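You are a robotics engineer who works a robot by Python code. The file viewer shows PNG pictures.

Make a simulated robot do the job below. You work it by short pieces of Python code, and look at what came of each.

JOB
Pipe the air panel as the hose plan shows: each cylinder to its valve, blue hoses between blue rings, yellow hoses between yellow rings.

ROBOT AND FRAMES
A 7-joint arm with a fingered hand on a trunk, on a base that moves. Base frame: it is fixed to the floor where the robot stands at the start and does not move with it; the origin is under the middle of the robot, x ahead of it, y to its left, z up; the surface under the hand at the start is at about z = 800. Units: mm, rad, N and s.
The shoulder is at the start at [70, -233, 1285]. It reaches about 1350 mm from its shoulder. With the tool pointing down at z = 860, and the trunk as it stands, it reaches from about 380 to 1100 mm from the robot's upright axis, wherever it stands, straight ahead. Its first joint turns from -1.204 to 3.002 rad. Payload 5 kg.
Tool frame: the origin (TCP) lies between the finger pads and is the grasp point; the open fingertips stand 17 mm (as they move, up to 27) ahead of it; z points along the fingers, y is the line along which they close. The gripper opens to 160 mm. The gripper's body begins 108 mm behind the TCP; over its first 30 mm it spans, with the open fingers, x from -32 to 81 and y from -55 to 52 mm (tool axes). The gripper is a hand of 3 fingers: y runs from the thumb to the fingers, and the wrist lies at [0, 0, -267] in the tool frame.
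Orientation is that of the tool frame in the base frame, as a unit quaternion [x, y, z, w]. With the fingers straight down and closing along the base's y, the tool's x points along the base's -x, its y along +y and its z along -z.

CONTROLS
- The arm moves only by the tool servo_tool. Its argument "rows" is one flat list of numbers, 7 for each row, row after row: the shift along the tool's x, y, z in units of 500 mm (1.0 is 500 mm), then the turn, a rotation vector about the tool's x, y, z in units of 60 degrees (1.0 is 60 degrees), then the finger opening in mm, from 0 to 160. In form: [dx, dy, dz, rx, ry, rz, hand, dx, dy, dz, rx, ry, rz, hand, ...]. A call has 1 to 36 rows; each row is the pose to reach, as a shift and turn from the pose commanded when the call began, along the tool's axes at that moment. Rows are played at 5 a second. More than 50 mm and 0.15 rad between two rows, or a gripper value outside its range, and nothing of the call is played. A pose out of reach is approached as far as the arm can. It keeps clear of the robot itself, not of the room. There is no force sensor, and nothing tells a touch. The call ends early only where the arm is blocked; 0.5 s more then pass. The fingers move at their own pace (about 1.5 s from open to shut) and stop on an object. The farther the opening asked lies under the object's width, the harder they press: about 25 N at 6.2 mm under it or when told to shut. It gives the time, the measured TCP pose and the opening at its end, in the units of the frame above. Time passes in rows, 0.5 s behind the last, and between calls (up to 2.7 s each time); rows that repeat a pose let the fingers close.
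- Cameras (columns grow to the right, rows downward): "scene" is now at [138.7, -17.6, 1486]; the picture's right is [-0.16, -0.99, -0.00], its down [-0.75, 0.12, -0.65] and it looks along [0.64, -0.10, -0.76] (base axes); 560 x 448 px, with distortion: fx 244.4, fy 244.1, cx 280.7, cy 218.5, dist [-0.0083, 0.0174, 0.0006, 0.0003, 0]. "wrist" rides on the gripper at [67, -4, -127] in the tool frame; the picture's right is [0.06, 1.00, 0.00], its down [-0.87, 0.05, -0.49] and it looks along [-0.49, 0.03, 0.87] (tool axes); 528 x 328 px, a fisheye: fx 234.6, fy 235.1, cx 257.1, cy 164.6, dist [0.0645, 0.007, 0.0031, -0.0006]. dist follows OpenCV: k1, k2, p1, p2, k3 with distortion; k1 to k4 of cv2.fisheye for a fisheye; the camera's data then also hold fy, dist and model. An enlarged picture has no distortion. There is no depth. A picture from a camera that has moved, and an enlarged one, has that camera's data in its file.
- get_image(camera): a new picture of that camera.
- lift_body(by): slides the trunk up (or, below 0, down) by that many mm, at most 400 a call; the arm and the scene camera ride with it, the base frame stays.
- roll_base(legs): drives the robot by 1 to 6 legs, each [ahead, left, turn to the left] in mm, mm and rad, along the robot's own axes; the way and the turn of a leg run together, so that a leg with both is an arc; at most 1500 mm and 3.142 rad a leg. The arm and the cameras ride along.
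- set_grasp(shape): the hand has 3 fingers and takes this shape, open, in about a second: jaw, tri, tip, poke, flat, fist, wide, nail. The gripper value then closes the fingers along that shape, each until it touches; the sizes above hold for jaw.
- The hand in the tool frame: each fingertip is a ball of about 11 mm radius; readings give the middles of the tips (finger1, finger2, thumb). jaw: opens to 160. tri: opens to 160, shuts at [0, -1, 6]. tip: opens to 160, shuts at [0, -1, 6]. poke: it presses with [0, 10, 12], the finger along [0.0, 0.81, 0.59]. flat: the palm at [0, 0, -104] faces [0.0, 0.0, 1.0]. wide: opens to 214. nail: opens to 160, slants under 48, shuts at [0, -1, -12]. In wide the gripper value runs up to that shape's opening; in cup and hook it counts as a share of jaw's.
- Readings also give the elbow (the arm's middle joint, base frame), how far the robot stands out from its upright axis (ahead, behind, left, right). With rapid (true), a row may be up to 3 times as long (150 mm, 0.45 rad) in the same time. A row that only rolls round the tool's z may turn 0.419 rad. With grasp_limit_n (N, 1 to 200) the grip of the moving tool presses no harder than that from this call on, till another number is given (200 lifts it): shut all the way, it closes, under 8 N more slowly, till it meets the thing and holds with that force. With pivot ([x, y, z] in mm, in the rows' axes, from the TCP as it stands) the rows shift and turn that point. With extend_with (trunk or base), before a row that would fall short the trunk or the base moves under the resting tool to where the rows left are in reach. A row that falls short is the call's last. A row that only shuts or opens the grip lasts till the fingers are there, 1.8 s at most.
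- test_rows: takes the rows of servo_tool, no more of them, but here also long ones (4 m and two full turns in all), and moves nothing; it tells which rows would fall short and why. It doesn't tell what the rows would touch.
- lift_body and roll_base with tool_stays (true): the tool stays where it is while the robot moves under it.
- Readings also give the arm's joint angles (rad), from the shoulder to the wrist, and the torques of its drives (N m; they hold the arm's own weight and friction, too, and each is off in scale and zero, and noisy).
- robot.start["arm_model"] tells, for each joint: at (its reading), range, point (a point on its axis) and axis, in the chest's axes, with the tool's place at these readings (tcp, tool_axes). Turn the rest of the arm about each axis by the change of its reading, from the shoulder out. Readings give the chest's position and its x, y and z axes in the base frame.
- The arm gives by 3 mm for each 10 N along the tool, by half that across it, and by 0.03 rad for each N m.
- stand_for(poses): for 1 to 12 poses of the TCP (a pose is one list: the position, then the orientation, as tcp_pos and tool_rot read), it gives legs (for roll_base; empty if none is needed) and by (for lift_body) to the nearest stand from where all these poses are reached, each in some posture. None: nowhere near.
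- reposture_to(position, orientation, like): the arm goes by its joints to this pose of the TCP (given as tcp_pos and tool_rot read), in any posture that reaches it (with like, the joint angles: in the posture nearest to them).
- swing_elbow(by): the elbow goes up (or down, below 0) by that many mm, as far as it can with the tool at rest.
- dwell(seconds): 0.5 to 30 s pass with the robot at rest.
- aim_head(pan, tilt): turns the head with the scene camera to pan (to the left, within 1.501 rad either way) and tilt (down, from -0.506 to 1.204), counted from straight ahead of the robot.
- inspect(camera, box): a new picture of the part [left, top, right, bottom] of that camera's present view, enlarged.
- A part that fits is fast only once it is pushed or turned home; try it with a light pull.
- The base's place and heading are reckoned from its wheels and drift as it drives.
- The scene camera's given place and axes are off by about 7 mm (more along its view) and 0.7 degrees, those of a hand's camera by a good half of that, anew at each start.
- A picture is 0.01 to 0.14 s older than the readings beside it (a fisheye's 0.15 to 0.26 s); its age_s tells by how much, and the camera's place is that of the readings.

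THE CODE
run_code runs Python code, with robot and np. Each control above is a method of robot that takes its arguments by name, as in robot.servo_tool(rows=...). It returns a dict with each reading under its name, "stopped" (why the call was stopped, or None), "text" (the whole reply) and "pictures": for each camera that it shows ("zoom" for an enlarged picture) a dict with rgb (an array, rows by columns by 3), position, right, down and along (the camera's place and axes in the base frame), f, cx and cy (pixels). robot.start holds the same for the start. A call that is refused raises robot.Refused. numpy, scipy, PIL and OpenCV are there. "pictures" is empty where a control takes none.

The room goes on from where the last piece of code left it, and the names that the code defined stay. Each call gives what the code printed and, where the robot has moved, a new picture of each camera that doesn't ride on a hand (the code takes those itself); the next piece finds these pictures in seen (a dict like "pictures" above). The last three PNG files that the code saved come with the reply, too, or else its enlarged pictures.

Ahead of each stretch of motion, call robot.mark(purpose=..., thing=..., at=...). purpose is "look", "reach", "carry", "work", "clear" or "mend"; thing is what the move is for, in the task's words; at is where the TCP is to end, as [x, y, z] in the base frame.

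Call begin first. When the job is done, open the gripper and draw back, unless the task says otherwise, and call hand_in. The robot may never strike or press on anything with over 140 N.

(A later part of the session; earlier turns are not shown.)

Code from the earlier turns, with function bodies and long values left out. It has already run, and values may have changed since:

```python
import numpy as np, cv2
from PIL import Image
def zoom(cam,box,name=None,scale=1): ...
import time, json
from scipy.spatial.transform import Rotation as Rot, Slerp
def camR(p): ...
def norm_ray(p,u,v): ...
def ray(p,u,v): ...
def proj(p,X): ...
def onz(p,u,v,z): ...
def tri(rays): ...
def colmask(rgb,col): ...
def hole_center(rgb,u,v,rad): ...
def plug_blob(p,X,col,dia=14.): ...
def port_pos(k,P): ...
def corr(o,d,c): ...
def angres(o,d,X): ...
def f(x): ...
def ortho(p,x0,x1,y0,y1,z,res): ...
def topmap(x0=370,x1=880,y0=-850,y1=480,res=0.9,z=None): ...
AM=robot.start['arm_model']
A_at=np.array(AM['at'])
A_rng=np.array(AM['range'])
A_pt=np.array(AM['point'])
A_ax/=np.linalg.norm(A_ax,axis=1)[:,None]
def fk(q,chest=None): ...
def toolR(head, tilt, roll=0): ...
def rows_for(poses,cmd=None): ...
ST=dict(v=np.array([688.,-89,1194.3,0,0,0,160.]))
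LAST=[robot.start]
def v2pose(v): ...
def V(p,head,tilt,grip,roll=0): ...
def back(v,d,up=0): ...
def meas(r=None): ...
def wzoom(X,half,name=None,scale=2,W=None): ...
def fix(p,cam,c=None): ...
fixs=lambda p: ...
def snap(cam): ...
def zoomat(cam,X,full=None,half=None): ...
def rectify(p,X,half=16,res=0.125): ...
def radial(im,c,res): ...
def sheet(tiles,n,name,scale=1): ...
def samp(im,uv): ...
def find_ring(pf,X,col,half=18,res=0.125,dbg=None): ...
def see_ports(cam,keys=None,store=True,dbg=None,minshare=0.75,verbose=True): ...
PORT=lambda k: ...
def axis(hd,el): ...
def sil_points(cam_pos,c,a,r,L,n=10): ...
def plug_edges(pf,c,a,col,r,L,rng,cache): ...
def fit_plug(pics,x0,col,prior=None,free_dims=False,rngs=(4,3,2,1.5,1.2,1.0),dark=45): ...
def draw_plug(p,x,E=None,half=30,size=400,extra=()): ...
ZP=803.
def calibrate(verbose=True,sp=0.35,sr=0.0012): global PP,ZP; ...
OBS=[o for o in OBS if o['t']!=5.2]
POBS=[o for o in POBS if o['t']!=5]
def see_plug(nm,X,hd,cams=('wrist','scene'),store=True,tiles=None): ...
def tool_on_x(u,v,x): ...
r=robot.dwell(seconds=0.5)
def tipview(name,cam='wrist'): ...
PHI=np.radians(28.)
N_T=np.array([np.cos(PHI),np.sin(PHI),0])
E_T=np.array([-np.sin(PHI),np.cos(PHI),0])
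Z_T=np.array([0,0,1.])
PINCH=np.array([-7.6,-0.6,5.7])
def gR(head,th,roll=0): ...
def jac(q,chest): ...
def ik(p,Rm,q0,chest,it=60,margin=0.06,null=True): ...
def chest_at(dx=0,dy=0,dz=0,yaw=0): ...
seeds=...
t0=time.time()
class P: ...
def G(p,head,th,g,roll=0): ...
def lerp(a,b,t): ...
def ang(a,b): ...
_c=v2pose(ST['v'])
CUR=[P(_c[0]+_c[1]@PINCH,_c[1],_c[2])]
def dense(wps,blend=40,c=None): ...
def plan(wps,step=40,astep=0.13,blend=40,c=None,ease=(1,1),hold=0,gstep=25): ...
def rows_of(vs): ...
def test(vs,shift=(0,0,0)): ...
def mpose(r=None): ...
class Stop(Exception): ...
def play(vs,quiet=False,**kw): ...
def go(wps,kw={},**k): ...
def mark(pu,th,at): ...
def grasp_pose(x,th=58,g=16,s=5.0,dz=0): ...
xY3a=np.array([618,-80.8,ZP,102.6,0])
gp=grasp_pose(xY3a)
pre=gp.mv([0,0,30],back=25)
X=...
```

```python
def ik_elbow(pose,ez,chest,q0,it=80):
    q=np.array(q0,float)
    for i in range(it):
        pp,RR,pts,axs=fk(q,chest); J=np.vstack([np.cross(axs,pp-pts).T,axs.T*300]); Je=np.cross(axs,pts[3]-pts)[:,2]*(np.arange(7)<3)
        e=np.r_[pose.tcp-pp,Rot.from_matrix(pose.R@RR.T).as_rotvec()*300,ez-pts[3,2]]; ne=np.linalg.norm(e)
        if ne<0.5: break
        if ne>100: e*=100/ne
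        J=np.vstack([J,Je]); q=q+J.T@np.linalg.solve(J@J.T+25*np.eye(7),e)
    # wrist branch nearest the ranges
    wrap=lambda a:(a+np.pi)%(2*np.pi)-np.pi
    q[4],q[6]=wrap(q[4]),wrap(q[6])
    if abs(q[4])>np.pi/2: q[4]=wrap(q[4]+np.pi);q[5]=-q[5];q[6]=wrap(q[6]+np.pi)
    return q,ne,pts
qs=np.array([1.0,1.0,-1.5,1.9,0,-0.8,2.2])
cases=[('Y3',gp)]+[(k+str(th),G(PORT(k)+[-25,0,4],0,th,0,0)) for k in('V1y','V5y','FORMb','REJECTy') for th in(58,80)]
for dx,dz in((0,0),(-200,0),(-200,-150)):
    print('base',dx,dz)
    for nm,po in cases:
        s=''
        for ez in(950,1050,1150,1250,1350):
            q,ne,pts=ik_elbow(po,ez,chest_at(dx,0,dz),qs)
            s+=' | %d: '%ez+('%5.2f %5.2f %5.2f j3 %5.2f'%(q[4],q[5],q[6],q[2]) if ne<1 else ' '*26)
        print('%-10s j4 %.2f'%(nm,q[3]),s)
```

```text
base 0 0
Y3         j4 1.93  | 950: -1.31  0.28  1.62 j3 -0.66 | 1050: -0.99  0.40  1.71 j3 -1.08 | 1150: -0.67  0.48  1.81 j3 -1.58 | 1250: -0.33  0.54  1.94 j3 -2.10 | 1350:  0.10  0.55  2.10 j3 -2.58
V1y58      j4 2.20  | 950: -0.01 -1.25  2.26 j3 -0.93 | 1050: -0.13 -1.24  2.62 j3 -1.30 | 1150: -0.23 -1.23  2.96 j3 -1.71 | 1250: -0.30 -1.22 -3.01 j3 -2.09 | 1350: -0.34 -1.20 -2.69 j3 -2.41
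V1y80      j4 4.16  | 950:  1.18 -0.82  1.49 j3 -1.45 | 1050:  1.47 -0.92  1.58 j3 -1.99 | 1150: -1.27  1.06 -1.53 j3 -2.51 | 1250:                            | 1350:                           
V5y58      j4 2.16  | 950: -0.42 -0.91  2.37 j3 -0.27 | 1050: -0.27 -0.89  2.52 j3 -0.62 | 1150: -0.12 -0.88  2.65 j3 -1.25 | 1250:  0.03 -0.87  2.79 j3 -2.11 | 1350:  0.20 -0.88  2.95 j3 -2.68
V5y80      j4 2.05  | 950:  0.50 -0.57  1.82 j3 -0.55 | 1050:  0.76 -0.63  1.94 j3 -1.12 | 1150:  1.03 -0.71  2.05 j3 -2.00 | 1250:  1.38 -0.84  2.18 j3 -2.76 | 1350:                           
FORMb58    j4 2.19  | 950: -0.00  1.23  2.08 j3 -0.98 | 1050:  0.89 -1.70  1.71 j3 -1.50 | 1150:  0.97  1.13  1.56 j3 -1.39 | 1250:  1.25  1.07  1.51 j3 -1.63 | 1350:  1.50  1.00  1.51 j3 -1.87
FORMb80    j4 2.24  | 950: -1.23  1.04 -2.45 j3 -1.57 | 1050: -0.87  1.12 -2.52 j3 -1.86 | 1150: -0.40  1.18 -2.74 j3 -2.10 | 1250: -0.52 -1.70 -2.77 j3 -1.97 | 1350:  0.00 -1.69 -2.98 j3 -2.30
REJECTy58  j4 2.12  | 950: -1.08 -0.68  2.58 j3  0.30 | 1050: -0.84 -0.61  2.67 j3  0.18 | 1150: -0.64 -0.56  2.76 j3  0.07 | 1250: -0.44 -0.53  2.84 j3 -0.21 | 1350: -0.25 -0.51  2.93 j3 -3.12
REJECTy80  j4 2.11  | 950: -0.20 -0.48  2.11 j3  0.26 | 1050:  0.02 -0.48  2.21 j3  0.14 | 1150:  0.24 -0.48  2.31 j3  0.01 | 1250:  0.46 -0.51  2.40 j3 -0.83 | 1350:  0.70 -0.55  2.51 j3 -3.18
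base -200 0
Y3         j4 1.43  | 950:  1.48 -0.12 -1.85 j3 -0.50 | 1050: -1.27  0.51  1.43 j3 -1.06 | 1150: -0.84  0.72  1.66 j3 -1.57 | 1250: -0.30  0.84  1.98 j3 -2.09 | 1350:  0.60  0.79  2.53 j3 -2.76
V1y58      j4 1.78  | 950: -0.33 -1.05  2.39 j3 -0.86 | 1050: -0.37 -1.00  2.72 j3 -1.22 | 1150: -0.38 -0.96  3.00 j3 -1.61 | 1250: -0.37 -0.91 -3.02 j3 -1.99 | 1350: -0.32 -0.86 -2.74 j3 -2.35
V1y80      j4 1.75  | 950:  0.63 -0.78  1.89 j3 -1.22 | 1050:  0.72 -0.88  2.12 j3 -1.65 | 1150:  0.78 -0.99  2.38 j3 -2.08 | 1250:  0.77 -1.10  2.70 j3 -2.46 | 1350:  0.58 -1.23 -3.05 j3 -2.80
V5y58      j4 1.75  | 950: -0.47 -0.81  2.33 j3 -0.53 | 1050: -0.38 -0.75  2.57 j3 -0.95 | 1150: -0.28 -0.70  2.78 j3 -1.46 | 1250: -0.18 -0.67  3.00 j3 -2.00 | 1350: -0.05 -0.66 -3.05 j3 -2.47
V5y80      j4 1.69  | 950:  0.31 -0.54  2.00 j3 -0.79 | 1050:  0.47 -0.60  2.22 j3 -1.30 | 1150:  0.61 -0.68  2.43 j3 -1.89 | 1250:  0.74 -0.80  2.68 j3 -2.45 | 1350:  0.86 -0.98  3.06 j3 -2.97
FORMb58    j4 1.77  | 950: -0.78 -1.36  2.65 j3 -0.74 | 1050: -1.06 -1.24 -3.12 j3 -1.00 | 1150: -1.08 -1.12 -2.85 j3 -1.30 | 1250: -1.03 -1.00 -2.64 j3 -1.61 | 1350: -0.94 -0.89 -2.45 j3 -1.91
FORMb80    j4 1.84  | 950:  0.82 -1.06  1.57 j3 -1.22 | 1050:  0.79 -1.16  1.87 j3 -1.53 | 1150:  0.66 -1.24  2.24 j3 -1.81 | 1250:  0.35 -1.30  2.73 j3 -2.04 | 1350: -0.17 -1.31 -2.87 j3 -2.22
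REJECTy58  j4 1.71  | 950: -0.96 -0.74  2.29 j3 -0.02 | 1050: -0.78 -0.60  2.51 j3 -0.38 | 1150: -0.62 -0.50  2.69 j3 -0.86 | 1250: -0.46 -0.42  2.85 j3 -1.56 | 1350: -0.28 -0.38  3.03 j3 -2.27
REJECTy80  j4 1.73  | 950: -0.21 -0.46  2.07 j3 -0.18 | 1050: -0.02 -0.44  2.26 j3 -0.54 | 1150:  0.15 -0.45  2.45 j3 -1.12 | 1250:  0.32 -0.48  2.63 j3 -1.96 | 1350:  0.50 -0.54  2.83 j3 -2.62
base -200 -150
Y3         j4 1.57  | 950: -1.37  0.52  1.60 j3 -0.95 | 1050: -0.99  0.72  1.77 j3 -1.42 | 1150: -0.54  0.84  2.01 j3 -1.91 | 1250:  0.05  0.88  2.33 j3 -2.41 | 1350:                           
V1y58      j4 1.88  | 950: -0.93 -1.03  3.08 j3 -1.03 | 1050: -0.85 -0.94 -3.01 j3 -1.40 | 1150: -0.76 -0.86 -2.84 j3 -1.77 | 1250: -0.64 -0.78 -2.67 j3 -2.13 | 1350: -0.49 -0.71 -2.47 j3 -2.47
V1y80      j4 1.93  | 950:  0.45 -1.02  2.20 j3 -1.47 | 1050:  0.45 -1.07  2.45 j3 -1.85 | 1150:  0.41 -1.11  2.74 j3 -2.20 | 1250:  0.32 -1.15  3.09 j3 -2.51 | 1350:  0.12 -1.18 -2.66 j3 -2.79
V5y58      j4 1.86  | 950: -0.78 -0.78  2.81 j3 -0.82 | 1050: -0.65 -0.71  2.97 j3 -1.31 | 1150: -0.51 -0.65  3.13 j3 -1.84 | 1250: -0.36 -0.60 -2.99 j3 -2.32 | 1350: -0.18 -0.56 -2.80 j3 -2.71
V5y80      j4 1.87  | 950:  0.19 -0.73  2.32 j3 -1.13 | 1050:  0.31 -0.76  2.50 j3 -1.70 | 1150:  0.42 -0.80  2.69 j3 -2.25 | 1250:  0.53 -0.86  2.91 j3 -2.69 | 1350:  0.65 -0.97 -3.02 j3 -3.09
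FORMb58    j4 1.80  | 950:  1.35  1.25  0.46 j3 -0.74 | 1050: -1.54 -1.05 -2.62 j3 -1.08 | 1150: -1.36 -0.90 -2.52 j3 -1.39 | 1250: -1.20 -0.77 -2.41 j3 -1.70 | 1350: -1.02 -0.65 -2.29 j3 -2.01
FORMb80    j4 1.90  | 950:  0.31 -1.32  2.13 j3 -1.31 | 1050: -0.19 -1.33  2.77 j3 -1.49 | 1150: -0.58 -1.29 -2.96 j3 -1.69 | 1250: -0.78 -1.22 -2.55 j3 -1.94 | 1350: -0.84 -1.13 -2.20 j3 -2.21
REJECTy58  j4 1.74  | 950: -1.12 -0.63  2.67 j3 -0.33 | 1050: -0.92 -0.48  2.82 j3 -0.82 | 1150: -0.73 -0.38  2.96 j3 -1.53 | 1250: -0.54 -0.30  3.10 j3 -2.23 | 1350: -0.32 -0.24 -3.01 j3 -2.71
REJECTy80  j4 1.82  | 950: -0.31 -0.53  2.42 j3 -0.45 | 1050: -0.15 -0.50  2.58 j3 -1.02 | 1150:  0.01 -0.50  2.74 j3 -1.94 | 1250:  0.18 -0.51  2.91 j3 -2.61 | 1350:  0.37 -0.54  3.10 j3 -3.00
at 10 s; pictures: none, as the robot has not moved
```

```python
def rotm(a,t):
    K=np.array([[0,-a[2],a[1]],[a[2],0,-a[0]],[-a[1],a[0],0]]); return np.eye(3)+np.sin(t)*K+(1-np.cos(t))*K@K
A_tcp=np.array(AM['tcp']);A_tr=np.array(AM['tool_axes']).T
def fk(q,chest):
    Rm=np.eye(3);t=np.zeros(3);pts=np.zeros((7,3));axs=np.zeros((7,3))
    for i in range(7):
        pts[i]=Rm@A_pt[i]+t;axs[i]=Rm@A_ax[i]
        Ri=rotm(A_ax[i],q[i]-A_at[i]); t=Rm@(A_pt[i]-Ri@A_pt[i])+t;Rm=Rm@Ri
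    c,C=chest
    return C@(Rm@A_tcp+t)+c,C@Rm@A_tr,pts@C.T+c,axs@C.T
wrap=lambda a:(a+np.pi)%(2*np.pi)-np.pi
def wrist_solve(q,Rt,chest):
    q=q.copy(); q[4:]=[0,0,0]; p,R0,pts,axs=fk(q,chest)
    B=np.c_[np.cross(axs[5],axs[4]),axs[5],axs[4]]; u,s,vt=np.linalg.svd(B);B=u@vt
    a7=B.T@axs[6]; off=np.arctan2(a7[0],a7[2])
    M=B.T@Rt@R0.T@B@rotm([0,1,0],off); e=Rot.from_matrix(M).as_euler('ZYZ')
    if abs(e[0])>np.pi/2: e=np.array([wrap(e[0]+np.pi),-e[1],wrap(e[2]+np.pi)])
    return np.array([e[0],e[1]-off,e[2]])
def swivel_family(pose,chest,q3s):
    Wp=pose.tcp-267*pose.R[:,2]; out=[]; q=np.array([0.8,1.0,q3s[0],1.9,0,0,0.])
    for q3 in q3s:
        q[2]=q3
        for i in range(25):
            p,Rm,pts,axs=fk(q,chest); w=p-267*Rm[:,2]; e=Wp-w
            if np.linalg.norm(e)<1: break
            J=np.cross(axs[[0,1,3]],w-pts[[0,1,3]]).T; d=np.linalg.solve(J.T@J+400*np.eye(3),J.T@e); q[[0,1,3]]+=d*min(1,0.4/np.abs(d).max())
        ok=np.linalg.norm(e)<3
        qq=q.copy(); qq[4:]=wrist_solve(q,pose.R,chest); out.append((qq,ok,pts[3]))
    return out
def margin(q): return np.min(np.minimum(q-A_rng[:,0],A_rng[:,1]-q))
q3s=np.arange(-0.2,-2.5,-0.25)
cases=[('Y3',gp),('Y4',G([445,70,812],90,58,0)),('B2b',G([707,-356,812],75,58,0)),('B4',G([624,-447,812],85,58,0)),('B1',G([720,335,812],40,58,0))]+[(k+str(th),G(PORT(k)+[-25,0,4],0,th,0,0)) for k in('V1y','V5b','FORMb','REJECTy') for th in(58,78)]
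print([c[0] for c in cases])
import warnings; warnings.filterwarnings('ignore')
for dx in(0,-120):
  for dy in(0,150):
    for dz in(0,120,240):
        s=''
        for nm,po in cases:
            F=swivel_family(po,chest_at(dx,dy,dz),q3s)
            s+=' '+''.join('#' if ok and margin(q)>0.2 and el[2]>930 else ('+' if ok and margin(q)>0.05 and el[2]>930 else '.') for q,ok,el in F)
        print('%4d %3d %3d'%(dx,dy,dz),s)
```

```text
['Y3', 'Y4', 'B2b', 'B4', 'B1', 'V1y58', 'V1y78', 'V5b58', 'V5b78', 'FORMb58', 'FORMb78', 'REJECTy58', 'REJECTy78']
   0   0   0  ..#######+ ....++++++ #########+ #########+ ......#+.+ ...###+..+ ....#####+ .######+++ .########+ ....#..+#+ ....+.+#.+ ++++++++++ #########+
   0   0 120  .+#######+ ..#######+ #########+ #########+ .....###++ ..######+. ..######+. #########+ #########+ ...##+###+ ...##+..#+ #########+ #########+
   0   0 240  .+#######+ +########+ #########+ +########+ .+#######. #########. ########++ #########+ #########+ +######.#+ +#####+..+ #########+ #########+
   0 150   0  .+#######+ .+++++++++ #########+ +########+ .....###+. .#######+. ..#######+ #########+ #########+ ....++++++ ...+++++++ .......... ..........
   0 150 120  .+#######+ .########+ #########+ .+#######+ ....#####+ .########+ .########+ #########+ #########+ ..####..++ ..#######. .########+ #########+
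   0 150 240  .+#######+ +########+ +########+ .++######+ +########+ #########+ #########+ #########+ #########+ ########+. ########+. #########+ #########+
-120   0   0  ...######+ ....#####+ .########+ .+#######+ .....##+.+ ...##+...+ ....#####+ .#####++.. ..#######+ ....+####+ ....####++ #####++++. #########+
-120   0 120  ..+######+ ...######+ +########+ .+#######+ ....####.. ..#####+.+ ..#######+ #######++. .########+ ..###.+##+ ...######+ #######+++ #########+
-120   0 240  ..+######+ +########+ +########+ .+#######+ .+######+. ########.. #########+ ########+. #########+ +#####+.#+ #########+ ########++ #########+
-120 150   0  ..+######+ ..#######+ .+#######+ ..++#####+ .....###.. ..####++.. ..#######+ #######++. #########+ ..#...+##+ ...######. #########+ #########+
-120 150 120  ..+######+ .########+ .+#######+ ...+#####+ ....####+. .#######+. .########+ ########++ #########+ ..###+..++ ..#######+ #########+ #########+
-120 150 240  ..+######+ +########+ .+#######+ ....+####+ +########. ########+. #########+ ########+. #########+ #######..+ #########+ ########++ #########+
at 10 s; pictures: none, as the robot has not moved
```

```python
# replace the unsettled sightings by the settled ones
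OBS=[o for o in OBS if o['t']!=9.3]; POBS=[o for o in POBS if o['t']!=9.3]
see_ports('wrist',verbose=False);see_ports('scene',verbose=False)
see_plug('Y3a',[617.5,-81,ZP],103); see_plug('Y3b',[579,-89.5,ZP],103)
mark('reach','yellow hose plug',gp)
r=robot.set_grasp(shape='jaw'); CUR[0].g=160
r=robot.lift_body(by=200); LAST[0]=r; print(r['text'])
CUR[0]=CUR[0].mv([0,0,200]); print(mpose().p-CUR[0].p)
for k in('FORMy','V2y'):
  X=PORT(k)
  for roll in(0,28):
    ins=G(X+[-30,0,4],0,58,0,roll)
    print(k,roll,test(plan([pre,gp,gp.mv([0,0,60]),ins.mv([-40,0,0]),ins,G(X+[-17,0,4],0,80,0,roll)])))
```

```text
Y3a wrist [618.04 -80.96 806.72 102.72  -1.36] [49] 0.66
Y3a scene [617.98 -80.64 806.72 102.43  -0.11] [52] 0.5
Y3b wrist [579.18 -89.52 806.72 102.97  -0.45] [34] 0.48
Y3b scene [578.92 -89.34 806.72 102.28  -0.19] [52] 0.56
t: 13.6
tcp_pos: [635.3, -144.2, 1096.4]
tool_rot: [0.731, -0.612, -0.233, -0.192]
gripper_width: 158.8
shape: jaw
fingertips: [[14.7, 90.1, 5.9], [-14.8, 89.8, 6.3], [-0.2, -91.8, 4.9]]
joint angles: [1.861, 0.922, -2.162, 2.068, -0.672, 0.342, -0.569]
joint torques: [34.2, -13.22, 20.34, -2.65, 1.04, 0.9, -0.21]
elbow: [424.1, -661.9, 1568.7]
trunk travel left (down, up): [-875.0, 65.0]
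robot x, y, heading: [-2.1, -0.1, 0.003]
stands out: [741.0, 280.0, 280.0, 765.0]
chest position: [5.9, -6.7, 1482.4]
chest axes: [[1.0, 0.0, -0.0041], [0.0, 1.0, 0.0046], [0.0041, -0.0046, 1.0]]
head pan, tilt: [-0.155, 0.857]
[0.31 0.93 0.31]
FORMy 0 would fall short: row 26, 27, 28, 29, 30, 31 (row 26: joint 3, 7 at its end (1 is at the shoulder); short by 2.0 mm and 0.646 rad; another posture of the arm reaches the last pose; with extend_with the robot looks for a place from which the rows are in reach)
FORMy 28 would fall short: row 24, 25, 26, 27, 28, 29, 30, 31, 32, 34, 35, 36 (row 24: joint 3, 7 at its end (1 is at the shoulder); short by 1.0 mm and 0.89 rad; another posture of the arm reaches the last pose; with extend_with the robot looks for a place from which the rows are in reach)
V2y 0 would fall short: row 26, 27, 28, 29, 30, 31, 32, 33, 34, 35, 36 (row 26: joint 3, 7 at its end (1 is at the shoulder); short by 4.0 mm and 0.785 rad; another posture of the arm reaches the last pose; with extend_with the robot looks for a place from which the rows are in reach)
V2y 28 would fall short: row 25, 26, 27, 28, 29, 30, 31, 32, 33, 34, 35, 36 (row 25: joint 3, 7 at its end (1 is at the shoulder); short by 2.0 mm and 0.89 rad; another posture of the arm reaches the last pose; with extend_with the robot looks for a place from which the rows are in reach)
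at 14 s; pictures: scene, 269_zoom.png, 271_zoom.png, 273_zoom.png
```

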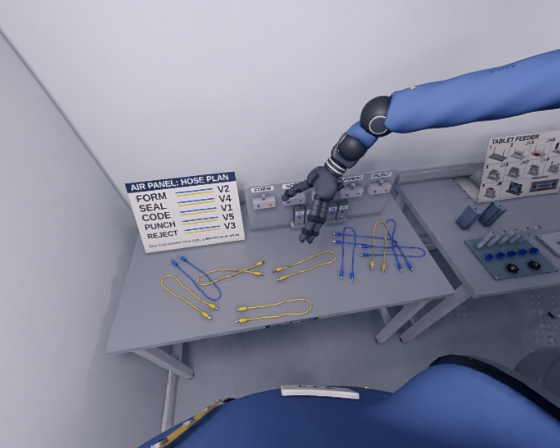

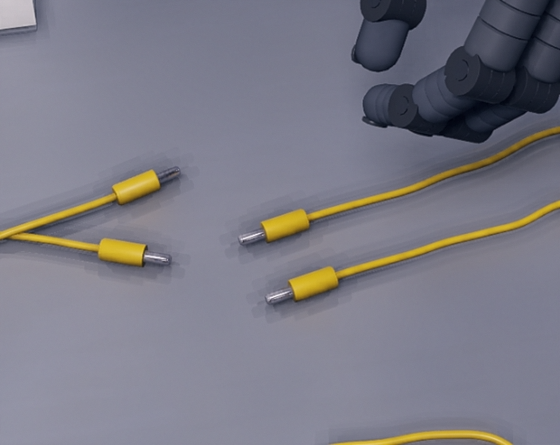

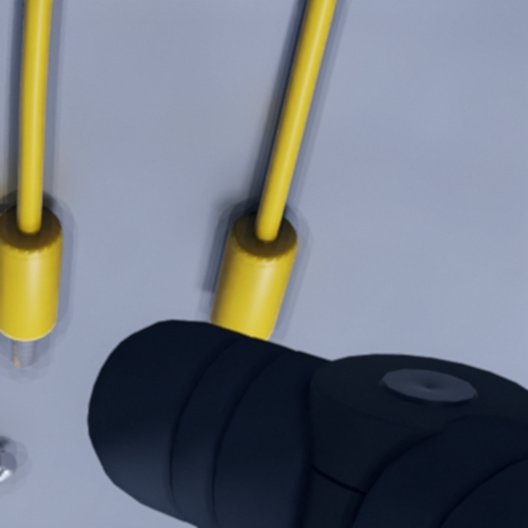

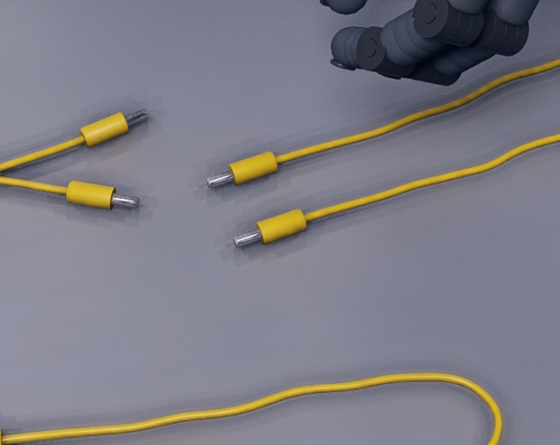

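```python
see_ports('scene',verbose=False)
pre=gp.mv([0,0,32],back=25,g=18)
vs=plan([lerp(CUR[0],pre,0.6).mv([0,0,25],g=30),pre],blend=150,hold=2); print(len(vs),test(vs))
r=play(vs); print(r['fingertips'])
def views(wname='a.png',sname='b.png',box=(-45,-50,65,35)):
    Wf=snap('wrist'); Image.fromarray(Wf['rgb']).resize((1056,656),Image.BICUBIC).save(wname)
    c=proj(fixs(snap('scene')),mpose().p)
    if sname: zoom('scene',[c[0]+box[0],c[1]+box[1],c[0]+box[2],c[1]+box[3]],sname,2)
views()
```

```text
25 every row is in reach
t 18.8 n 25 pinch [ 623.79 -104.93  858.34] err [0.08 1.44 1.08] [ 0.06  0.18 -0.12] w 17.8 q [ 1.12  0.89 -1.8   1.7  -0.51  0.54  1.66] elb [ 413. -647. 1314.] 
[[15.2, 20.4, 6.7], [-15.5, 20.1, 7.5], [-0.2, -21.5, 4.6]]
at 19 s; pictures: scene, a.png, b.png
```

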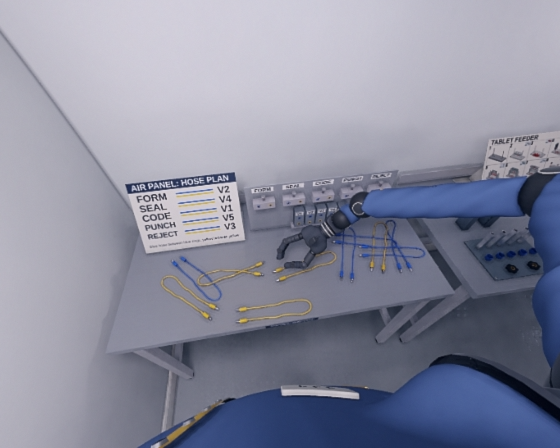

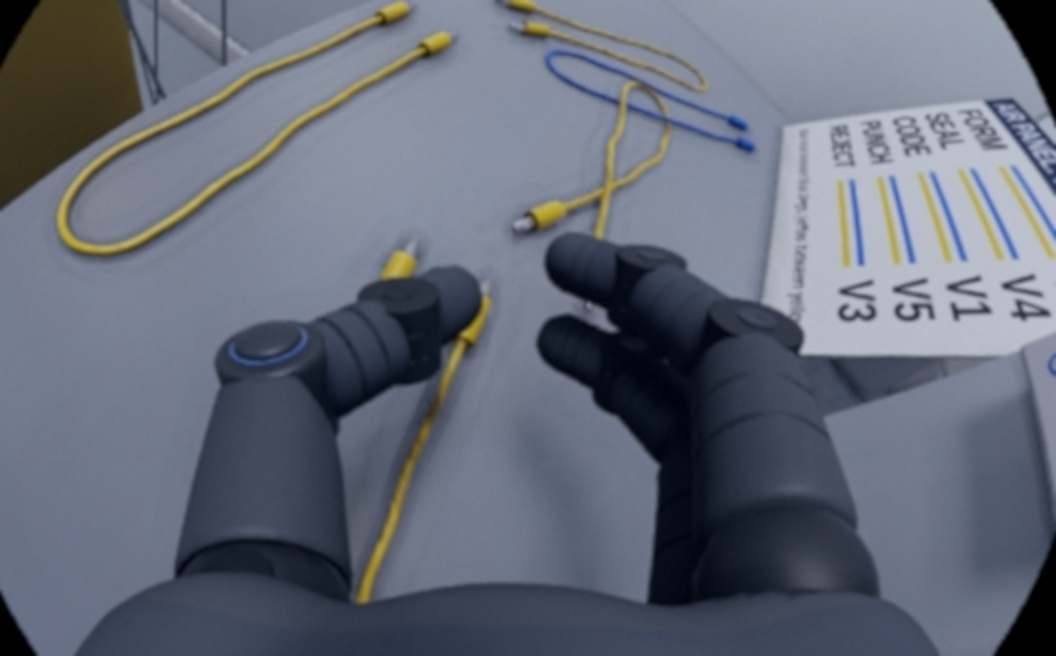

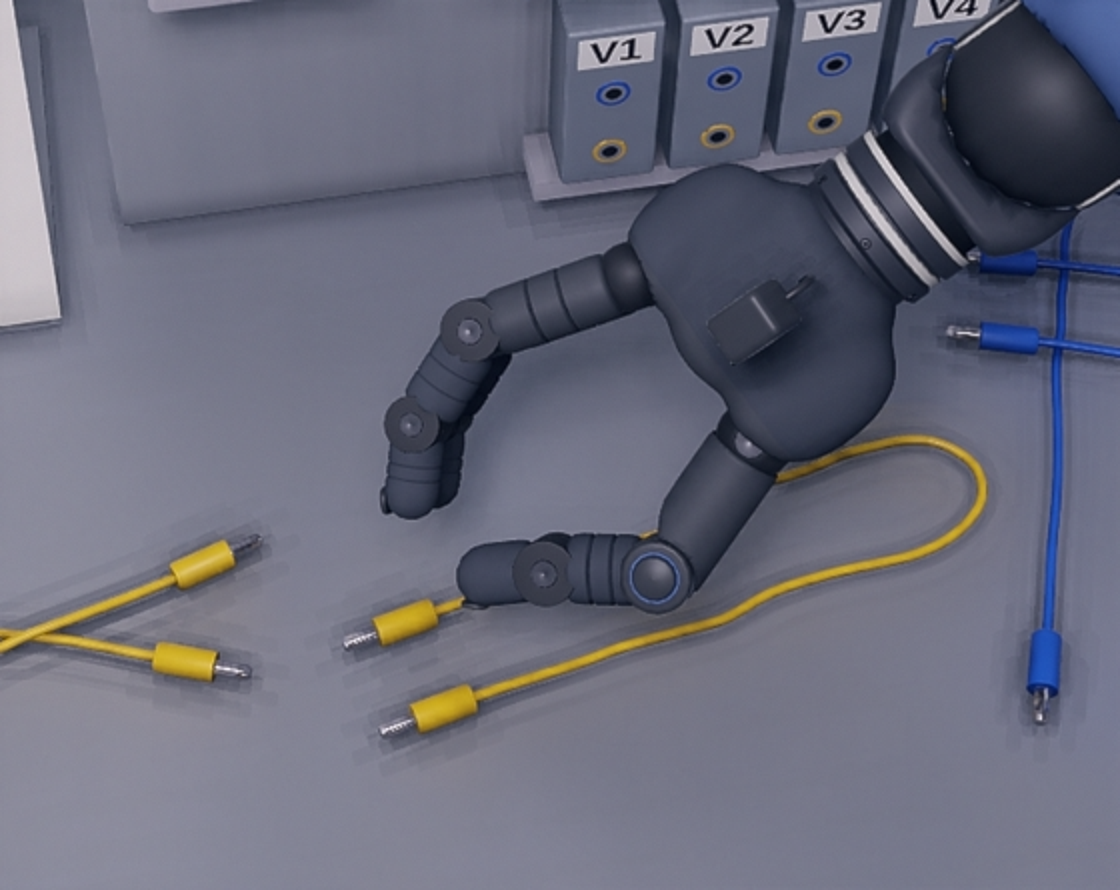

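```python
tiles=[]
see_ports('scene',verbose=False); see_ports('wrist')
see_plug('Y4a',[484,70,ZP],90,tiles=tiles); see_plug('Y4b',[444,70,ZP],90,tiles=tiles); see_plug('Y2b',[616,7,ZP],-111,tiles=tiles)
see_plug('Y3b',[579,-89.5,ZP],102,tiles=tiles,cams=('scene',));see_plug('Y3a',[618,-81,ZP],102,tiles=tiles,cams=('scene',))
sheet(tiles,4,'a.png')
PXY=calibrate()
F=fix(snap('wrist'),'wrist'); p,Rm=meas()
c=proj(fixs(snap('scene')),mpose().p); zs=fixs(zoom('scene',[c[0]-45,c[1]-50,c[0]+65,c[1]+35]))
for nm,w,s in(('thDIP',(400,295),(543,574)),('thPIP',(267,346),(656,578)),('f1DIP',(650,255),(410,425)),('f1PIP',(756,319),(468,329))):
    X,e=tri([ray(F,w[0]/2-.25,w[1]/2-.25),ray(zs,s[0]/2-.25,s[1]/2-.25)]); print(nm,Rm.T@(X-p),np.round(e,1))
```

```text
Y4a wrist [482.98  71.22 806.72  89.02  -0.25] [47] 0.53
Y4a scene [483.98  71.65 806.72  88.16  -0.82] [52] 0.56
Y4b scene [443.79  72.47 806.72  88.25  -0.88] [52] 0.55
Y2b wrist [ 615.93    8.65  806.72 -105.2    15.07] [41] 4.48
Y2b scene [ 615.54    6.53  806.72 -110.74   -0.15] [52] 0.44
Y3b scene [578.75 -89.28 806.72 102.43   0.02] [52] 0.37
Y3a scene [617.83 -80.69 806.72 102.44   0.01] [52] 0.36
cost 17.44590305478944 403
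s [ 1.9191  7.0818  3.7826  0.0052 -0.0036  0.013 ] [2.0376 1.6452 1.902  0.0018 0.0023 0.0023]
w [ 0.7746  1.3163 -9.4155 -0.0008  0.0003  0.0003] [0.6126 0.5741 1.1046 0.0013 0.0021 0.0025]
PP [ 805.9006 -297.2075   -0.0045  986.6228  886.4679  848.3738   48.0465  120.1063   24.0274   -0.1418] [0.8877 0.835  0.003  0.9262 0.9024 0.9104 0.1087 0.2483 0.071  0.2697]
ZP 807.288677818067 0.7578652878050505
('s', 0) [-0.0185  0.0186 -0.0329  0.0001 -0.      0.0002]
('s', 9.8) [ 0.0238  0.0098  0.0932 -0.0001  0.      0.0001]
('s', 13.6) [-0.0262 -0.0004 -0.0664  0.0001 -0.0001 -0.0001]
('s', 18.8) [ 0.0352  0.0126  0.0158  0.     -0.     -0.    ]
('w', 0) [ 0.0391 -0.0417 -0.0034  0.0006  0.0002 -0.0006]
('w', 9.8) [-0.0371  0.0407 -0.0484 -0.0007 -0.0003  0.    ]
('w', 18.8) [0.0131 0.0259 0.005  0.     0.     0.0005]
thDIP [ 11.61 -31.16 -16.41] [0.8 0.8]
thPIP [ 14.34 -55.53 -51.72] [0.9 0.9]
f1DIP [ 26.53  40.89 -10.41] [0.5 0.5]
f1PIP [ 27.15  56.78 -49.25] [0.5 0.5]
at 19 s; pictures: a.png
```

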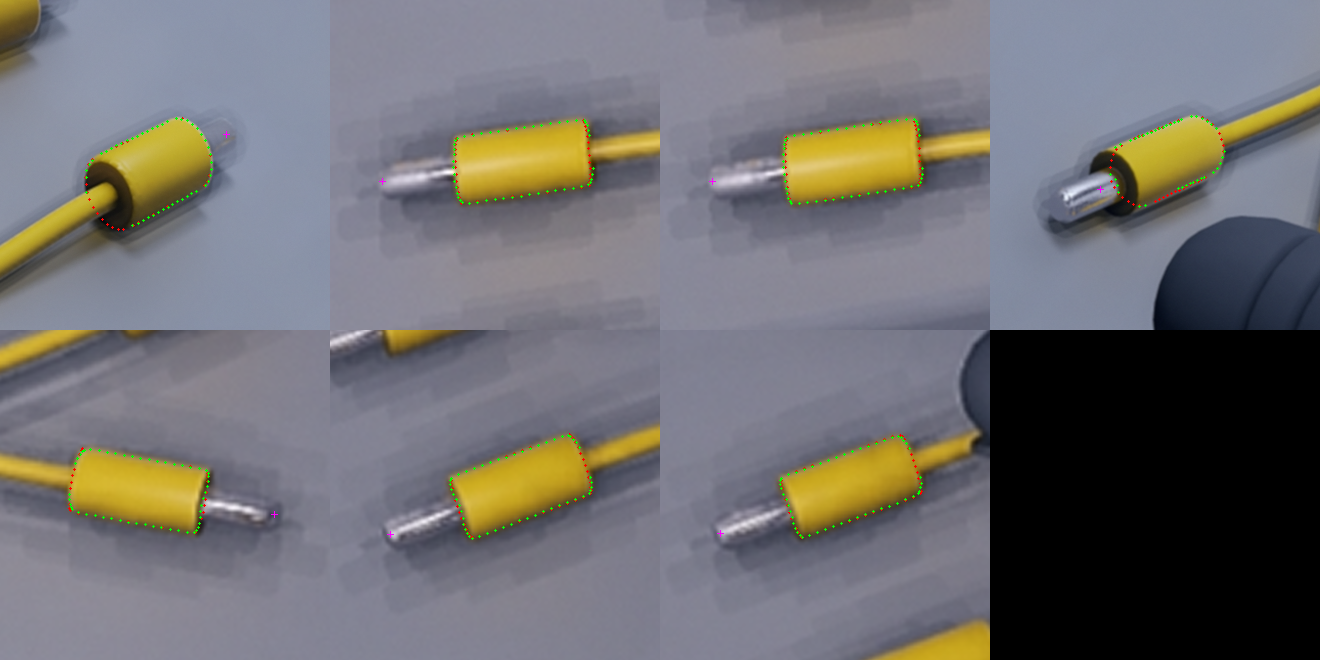

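```python
POBS=[o for o in POBS if not(o['cam']=='w' and o['k']=='Y2b' and o['t']==18.8)]
PXY=calibrate(verbose=False); print(ZP,PXY['Y3b'])
def sync():
    m=mpose(); CUR[0]=P(m.p,m.R,CUR[0].g)
def grasp_pose(x,th=60,g=14,s=5.0,dz=0): return G(np.r_[x[:2],ZP+5.2+dz]-axis(x[3],0)*s,x[3],th,g)
sync()
xp=np.r_[PXY['Y3b'],ZP,102.5,0]
gp=grasp_pose(xp)
mark('reach','yellow hose plug',gp)
r=go([gp.mv([0,0,22]),gp.mv([0,0,2.2])],step=18,blend=15,hold=2); print(r['fingertips'],r['joint torques'])
def close_views(names=('a.png','b.png')):
    m=mpose(); zw=zoomat('wrist',m.p,half=50); zs=zoomat('scene',m.p,half=30)
    Image.fromarray(zw['rgb']).resize((900,900),Image.BICUBIC).save(names[0]); Image.fromarray(zs['rgb']).resize((1120,890),Image.BICUBIC).save(names[1])
    return fix(zw,'wrist'),fix(zs,'scene')
zw,zs=close_views()
def tips_w():
    p,Rm=meas(); return np.array([p+Rm@np.array(t) for t in LAST[0]['fingertips']])
print(tips_w())
```

```text
806.5014006805195 [578.89 -89.19]
t 20.5 n 8 pinch [579.43 -94.12 815.89] err [-0.53 -0.05  1.99] [-0.    0.07  0.26] w 13.9 q [ 1.04  0.88 -1.82  1.7  -0.43  0.52  1.62] elb [ 398. -644. 1287.] 
[[14.3, 18.1, 6.7], [-15.1, 17.2, 6.4], [0.0, -19.0, 5.5]] [31.48, 4.88, 17.15, 3.49, 0.75, 0.98, -0.15]
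[[582.24 -78.19 839.74]
 [597.87 -88.44 817.02]
 [560.36 -99.61 814.35]]
at 21 s; pictures: scene, a.png, b.png
```

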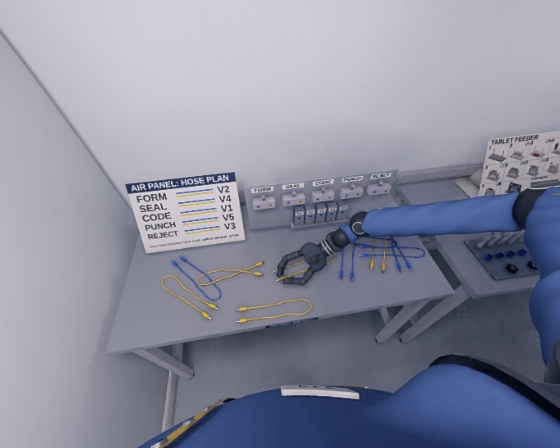

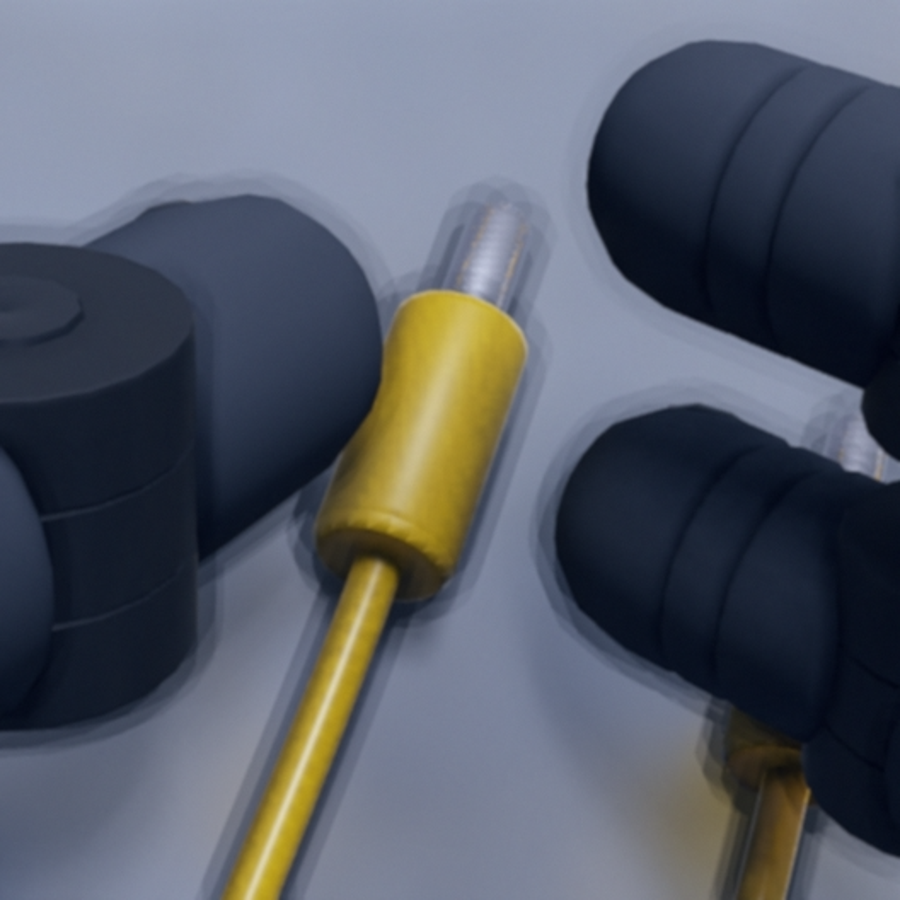

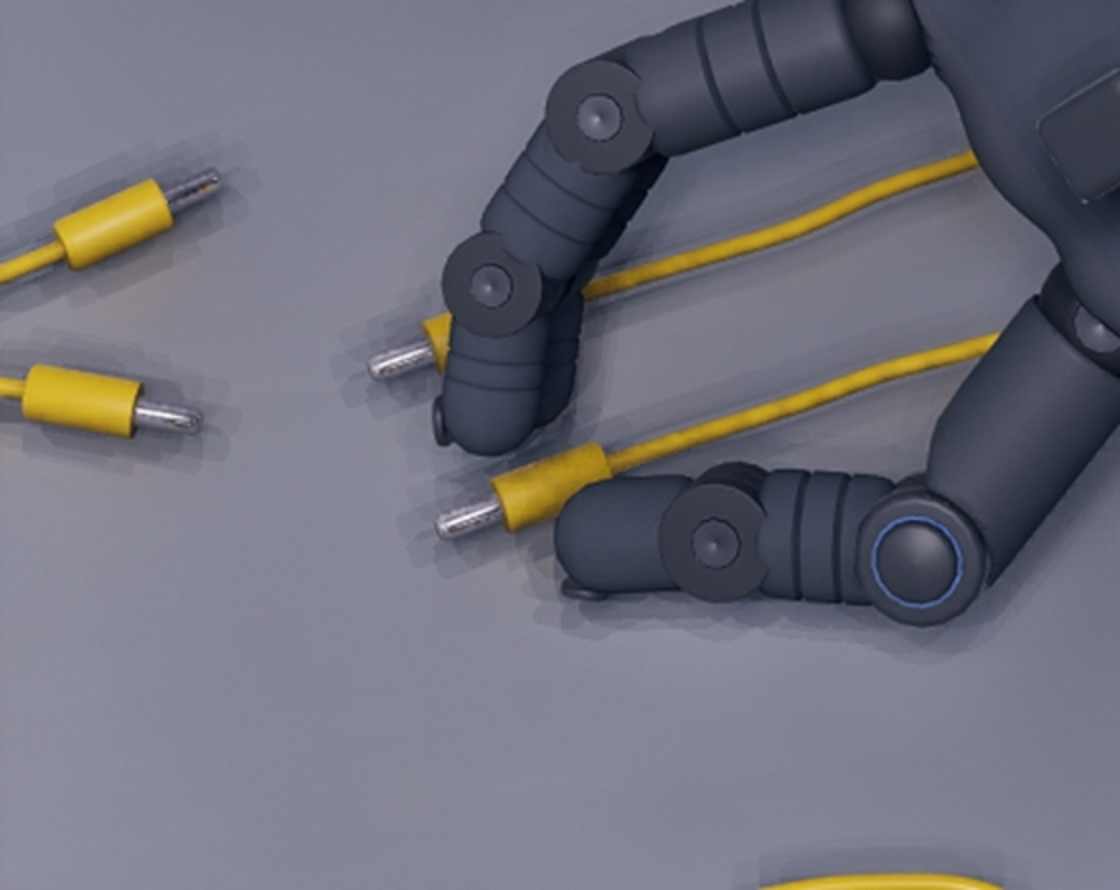

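```python
x,inf=fit_plug([zw,zs],xp,'y',dark=30); print(x,inf['n'],inf['rms'],inf['sd'])
x2,inf2=fit_plug([zw],xp,'y',dark=30,free_dims=True,prior=(x,np.array([5,5,0.01,5,0.01]))); print(x2,inf2['n'],inf2['rms'],inf2['sd'])
x3,inf3=fit_plug([zw],xp,'y',dark=30); print(x3,inf3['n'],inf3['rms'],inf3['sd'])
sheet([draw_plug(zw,x,inf['E'][0],size=500),draw_plug(zs,x,inf['E'][1],size=500)],2,'a.png')
```

```text
[577.22 -89.01 808.13 100.78  -4.45] [43, 38] 1.5512761022761536 [0.03 0.06 0.09 0.24 0.59]
[577.25 -89.11 808.13 100.91  -4.45   5.63  23.26] [43] 1.4577086346585773 [0.03 0.06 0.01 0.17 0.01 0.03 0.16]
[577.52 -87.3  805.73 101.9   -0.9 ] [43] 1.635309616679094 [0.09 0.44 0.59 0.38 1.16]
at 21 s; pictures: a.png
```

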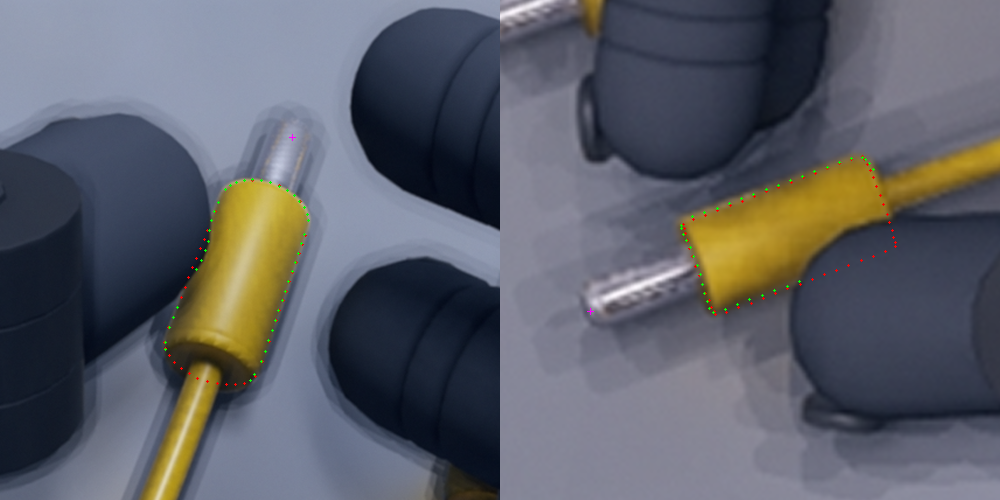

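```python
c=CUR[0]
r=play([c.mv([-0.5,0,0],g=10),c.mv([-0.7,0,-0.3],g=6),c.mv([-0.8,0,-0.5],g=0),c.mv([-0.8,0,-0.5],g=0),c.mv([-0.8,0,-0.5],g=0)],grasp_limit_n=25); print(r['fingertips'],r['joint torques']); print(tips_w())
zw,zs=close_views()
x,inf=fit_plug([zw,zs],x,'y',dark=30); print(x,inf['n'],inf['rms'])
```

```text
t 22.4 n 5 pinch [579.66 -95.02 814.9 ] err [ 0.5  -0.94  1.5 ] [ 0.03 -0.14  0.31] w 2.0 q [ 1.04  0.89 -1.82  1.7  -0.43  0.52  1.61] elb [ 399. -646. 1284.] 
[[14.8, 5.4, 1.9], [-15.1, 8.6, 4.0], [-0.1, -3.8, 1.0]] [30.25, 6.43, 15.86, 3.42, 0.14, 0.42, -0.16]
[[572.75 -88.38 836.36]
 [591.6  -94.99 813.79]
 [573.79 -97.9  821.67]]
[592.47 -92.45 779.88  91.94   7.94] [0, 10] 0.07287746290425523
at 22 s; pictures: scene, a.png, b.png
```

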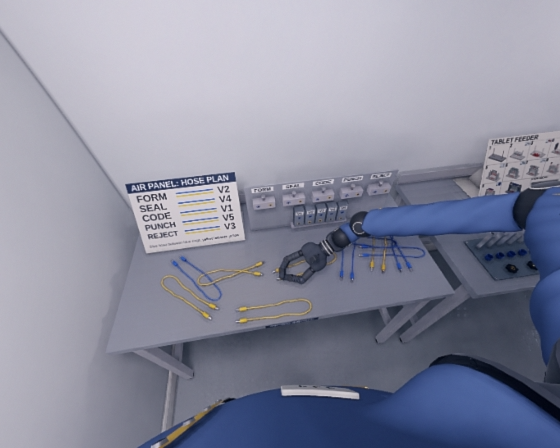

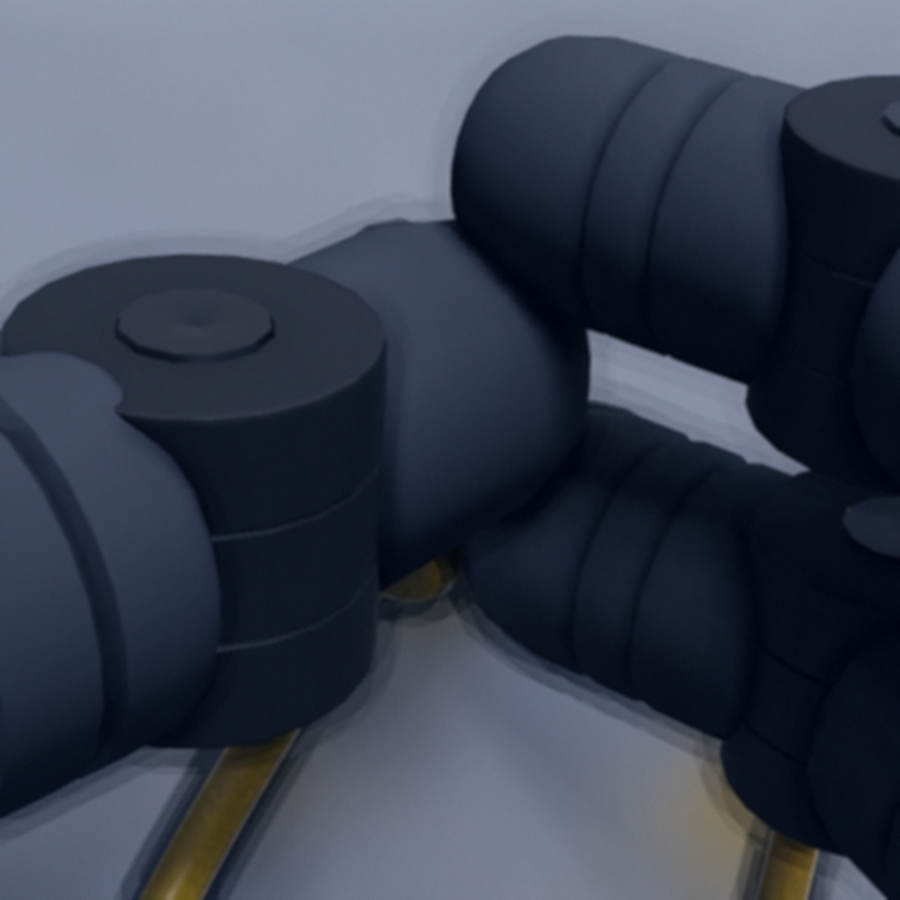

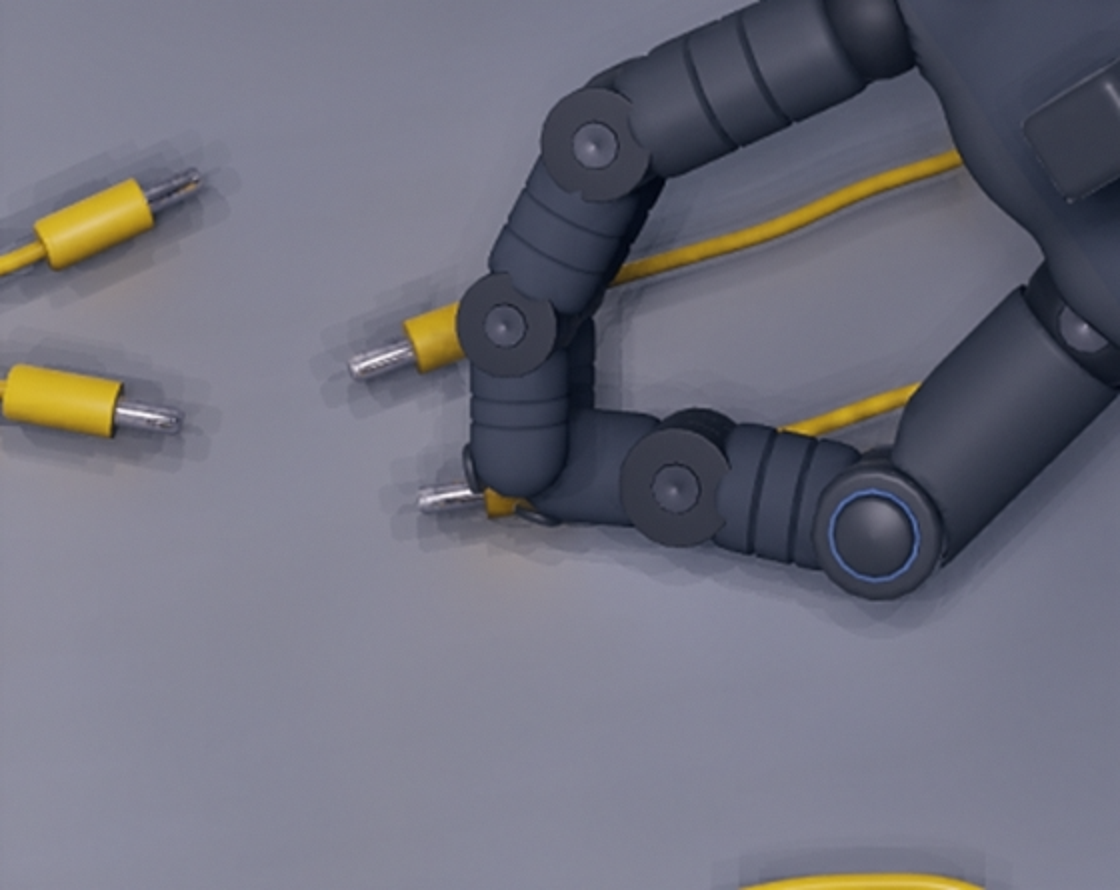

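```python
mark('mend','yellow hose plug',gp)
c=CUR[0]
r=play([c.mv([0,0,4],g=8),c.mv([0,0,7],g=15),c.mv([0,0,7],g=15),c.mv([0,0,7],g=15)]); print(r['fingertips'],r['joint torques']); print(tips_w())
zw,zs=close_views()
b=plug_blob(zs,xp[:3],'y',11.5); X1=onz(zs,*b[0],808.3)
x,inf=fit_plug([zw,zs],[*X1,95,0],'y',dark=30); print(x,inf['n'],inf['rms'])
sheet([draw_plug(zw,x,inf['E'][0],size=500),draw_plug(zs,x,inf['E'][1],size=500)],2,'c.png')
```

```text
t 23.4 n 4 pinch [576.57 -93.64 820.1 ] err [-2.6   0.44 -0.3 ] [-0.03 -0.1   0.04] w 15.0 q [ 1.05  0.89 -1.82  1.71 -0.44  0.52  1.62] elb [ 396. -651. 1286.] 
[[15.1, 17.8, 6.0], [-14.9, 17.7, 5.8], [-0.1, -19.3, 5.4]] [31.9, 5.02, 17.85, 4.52, 0.94, 1.71, -0.29]
[[578.81 -78.16 844.78]
 [595.43 -88.25 821.94]
 [557.31 -99.3  818.35]]
[576.27 -88.3  805.59  92.81   2.01] [30, 17] 0.5732590017395254
at 23 s; pictures: scene, a.png, b.png, c.png
```

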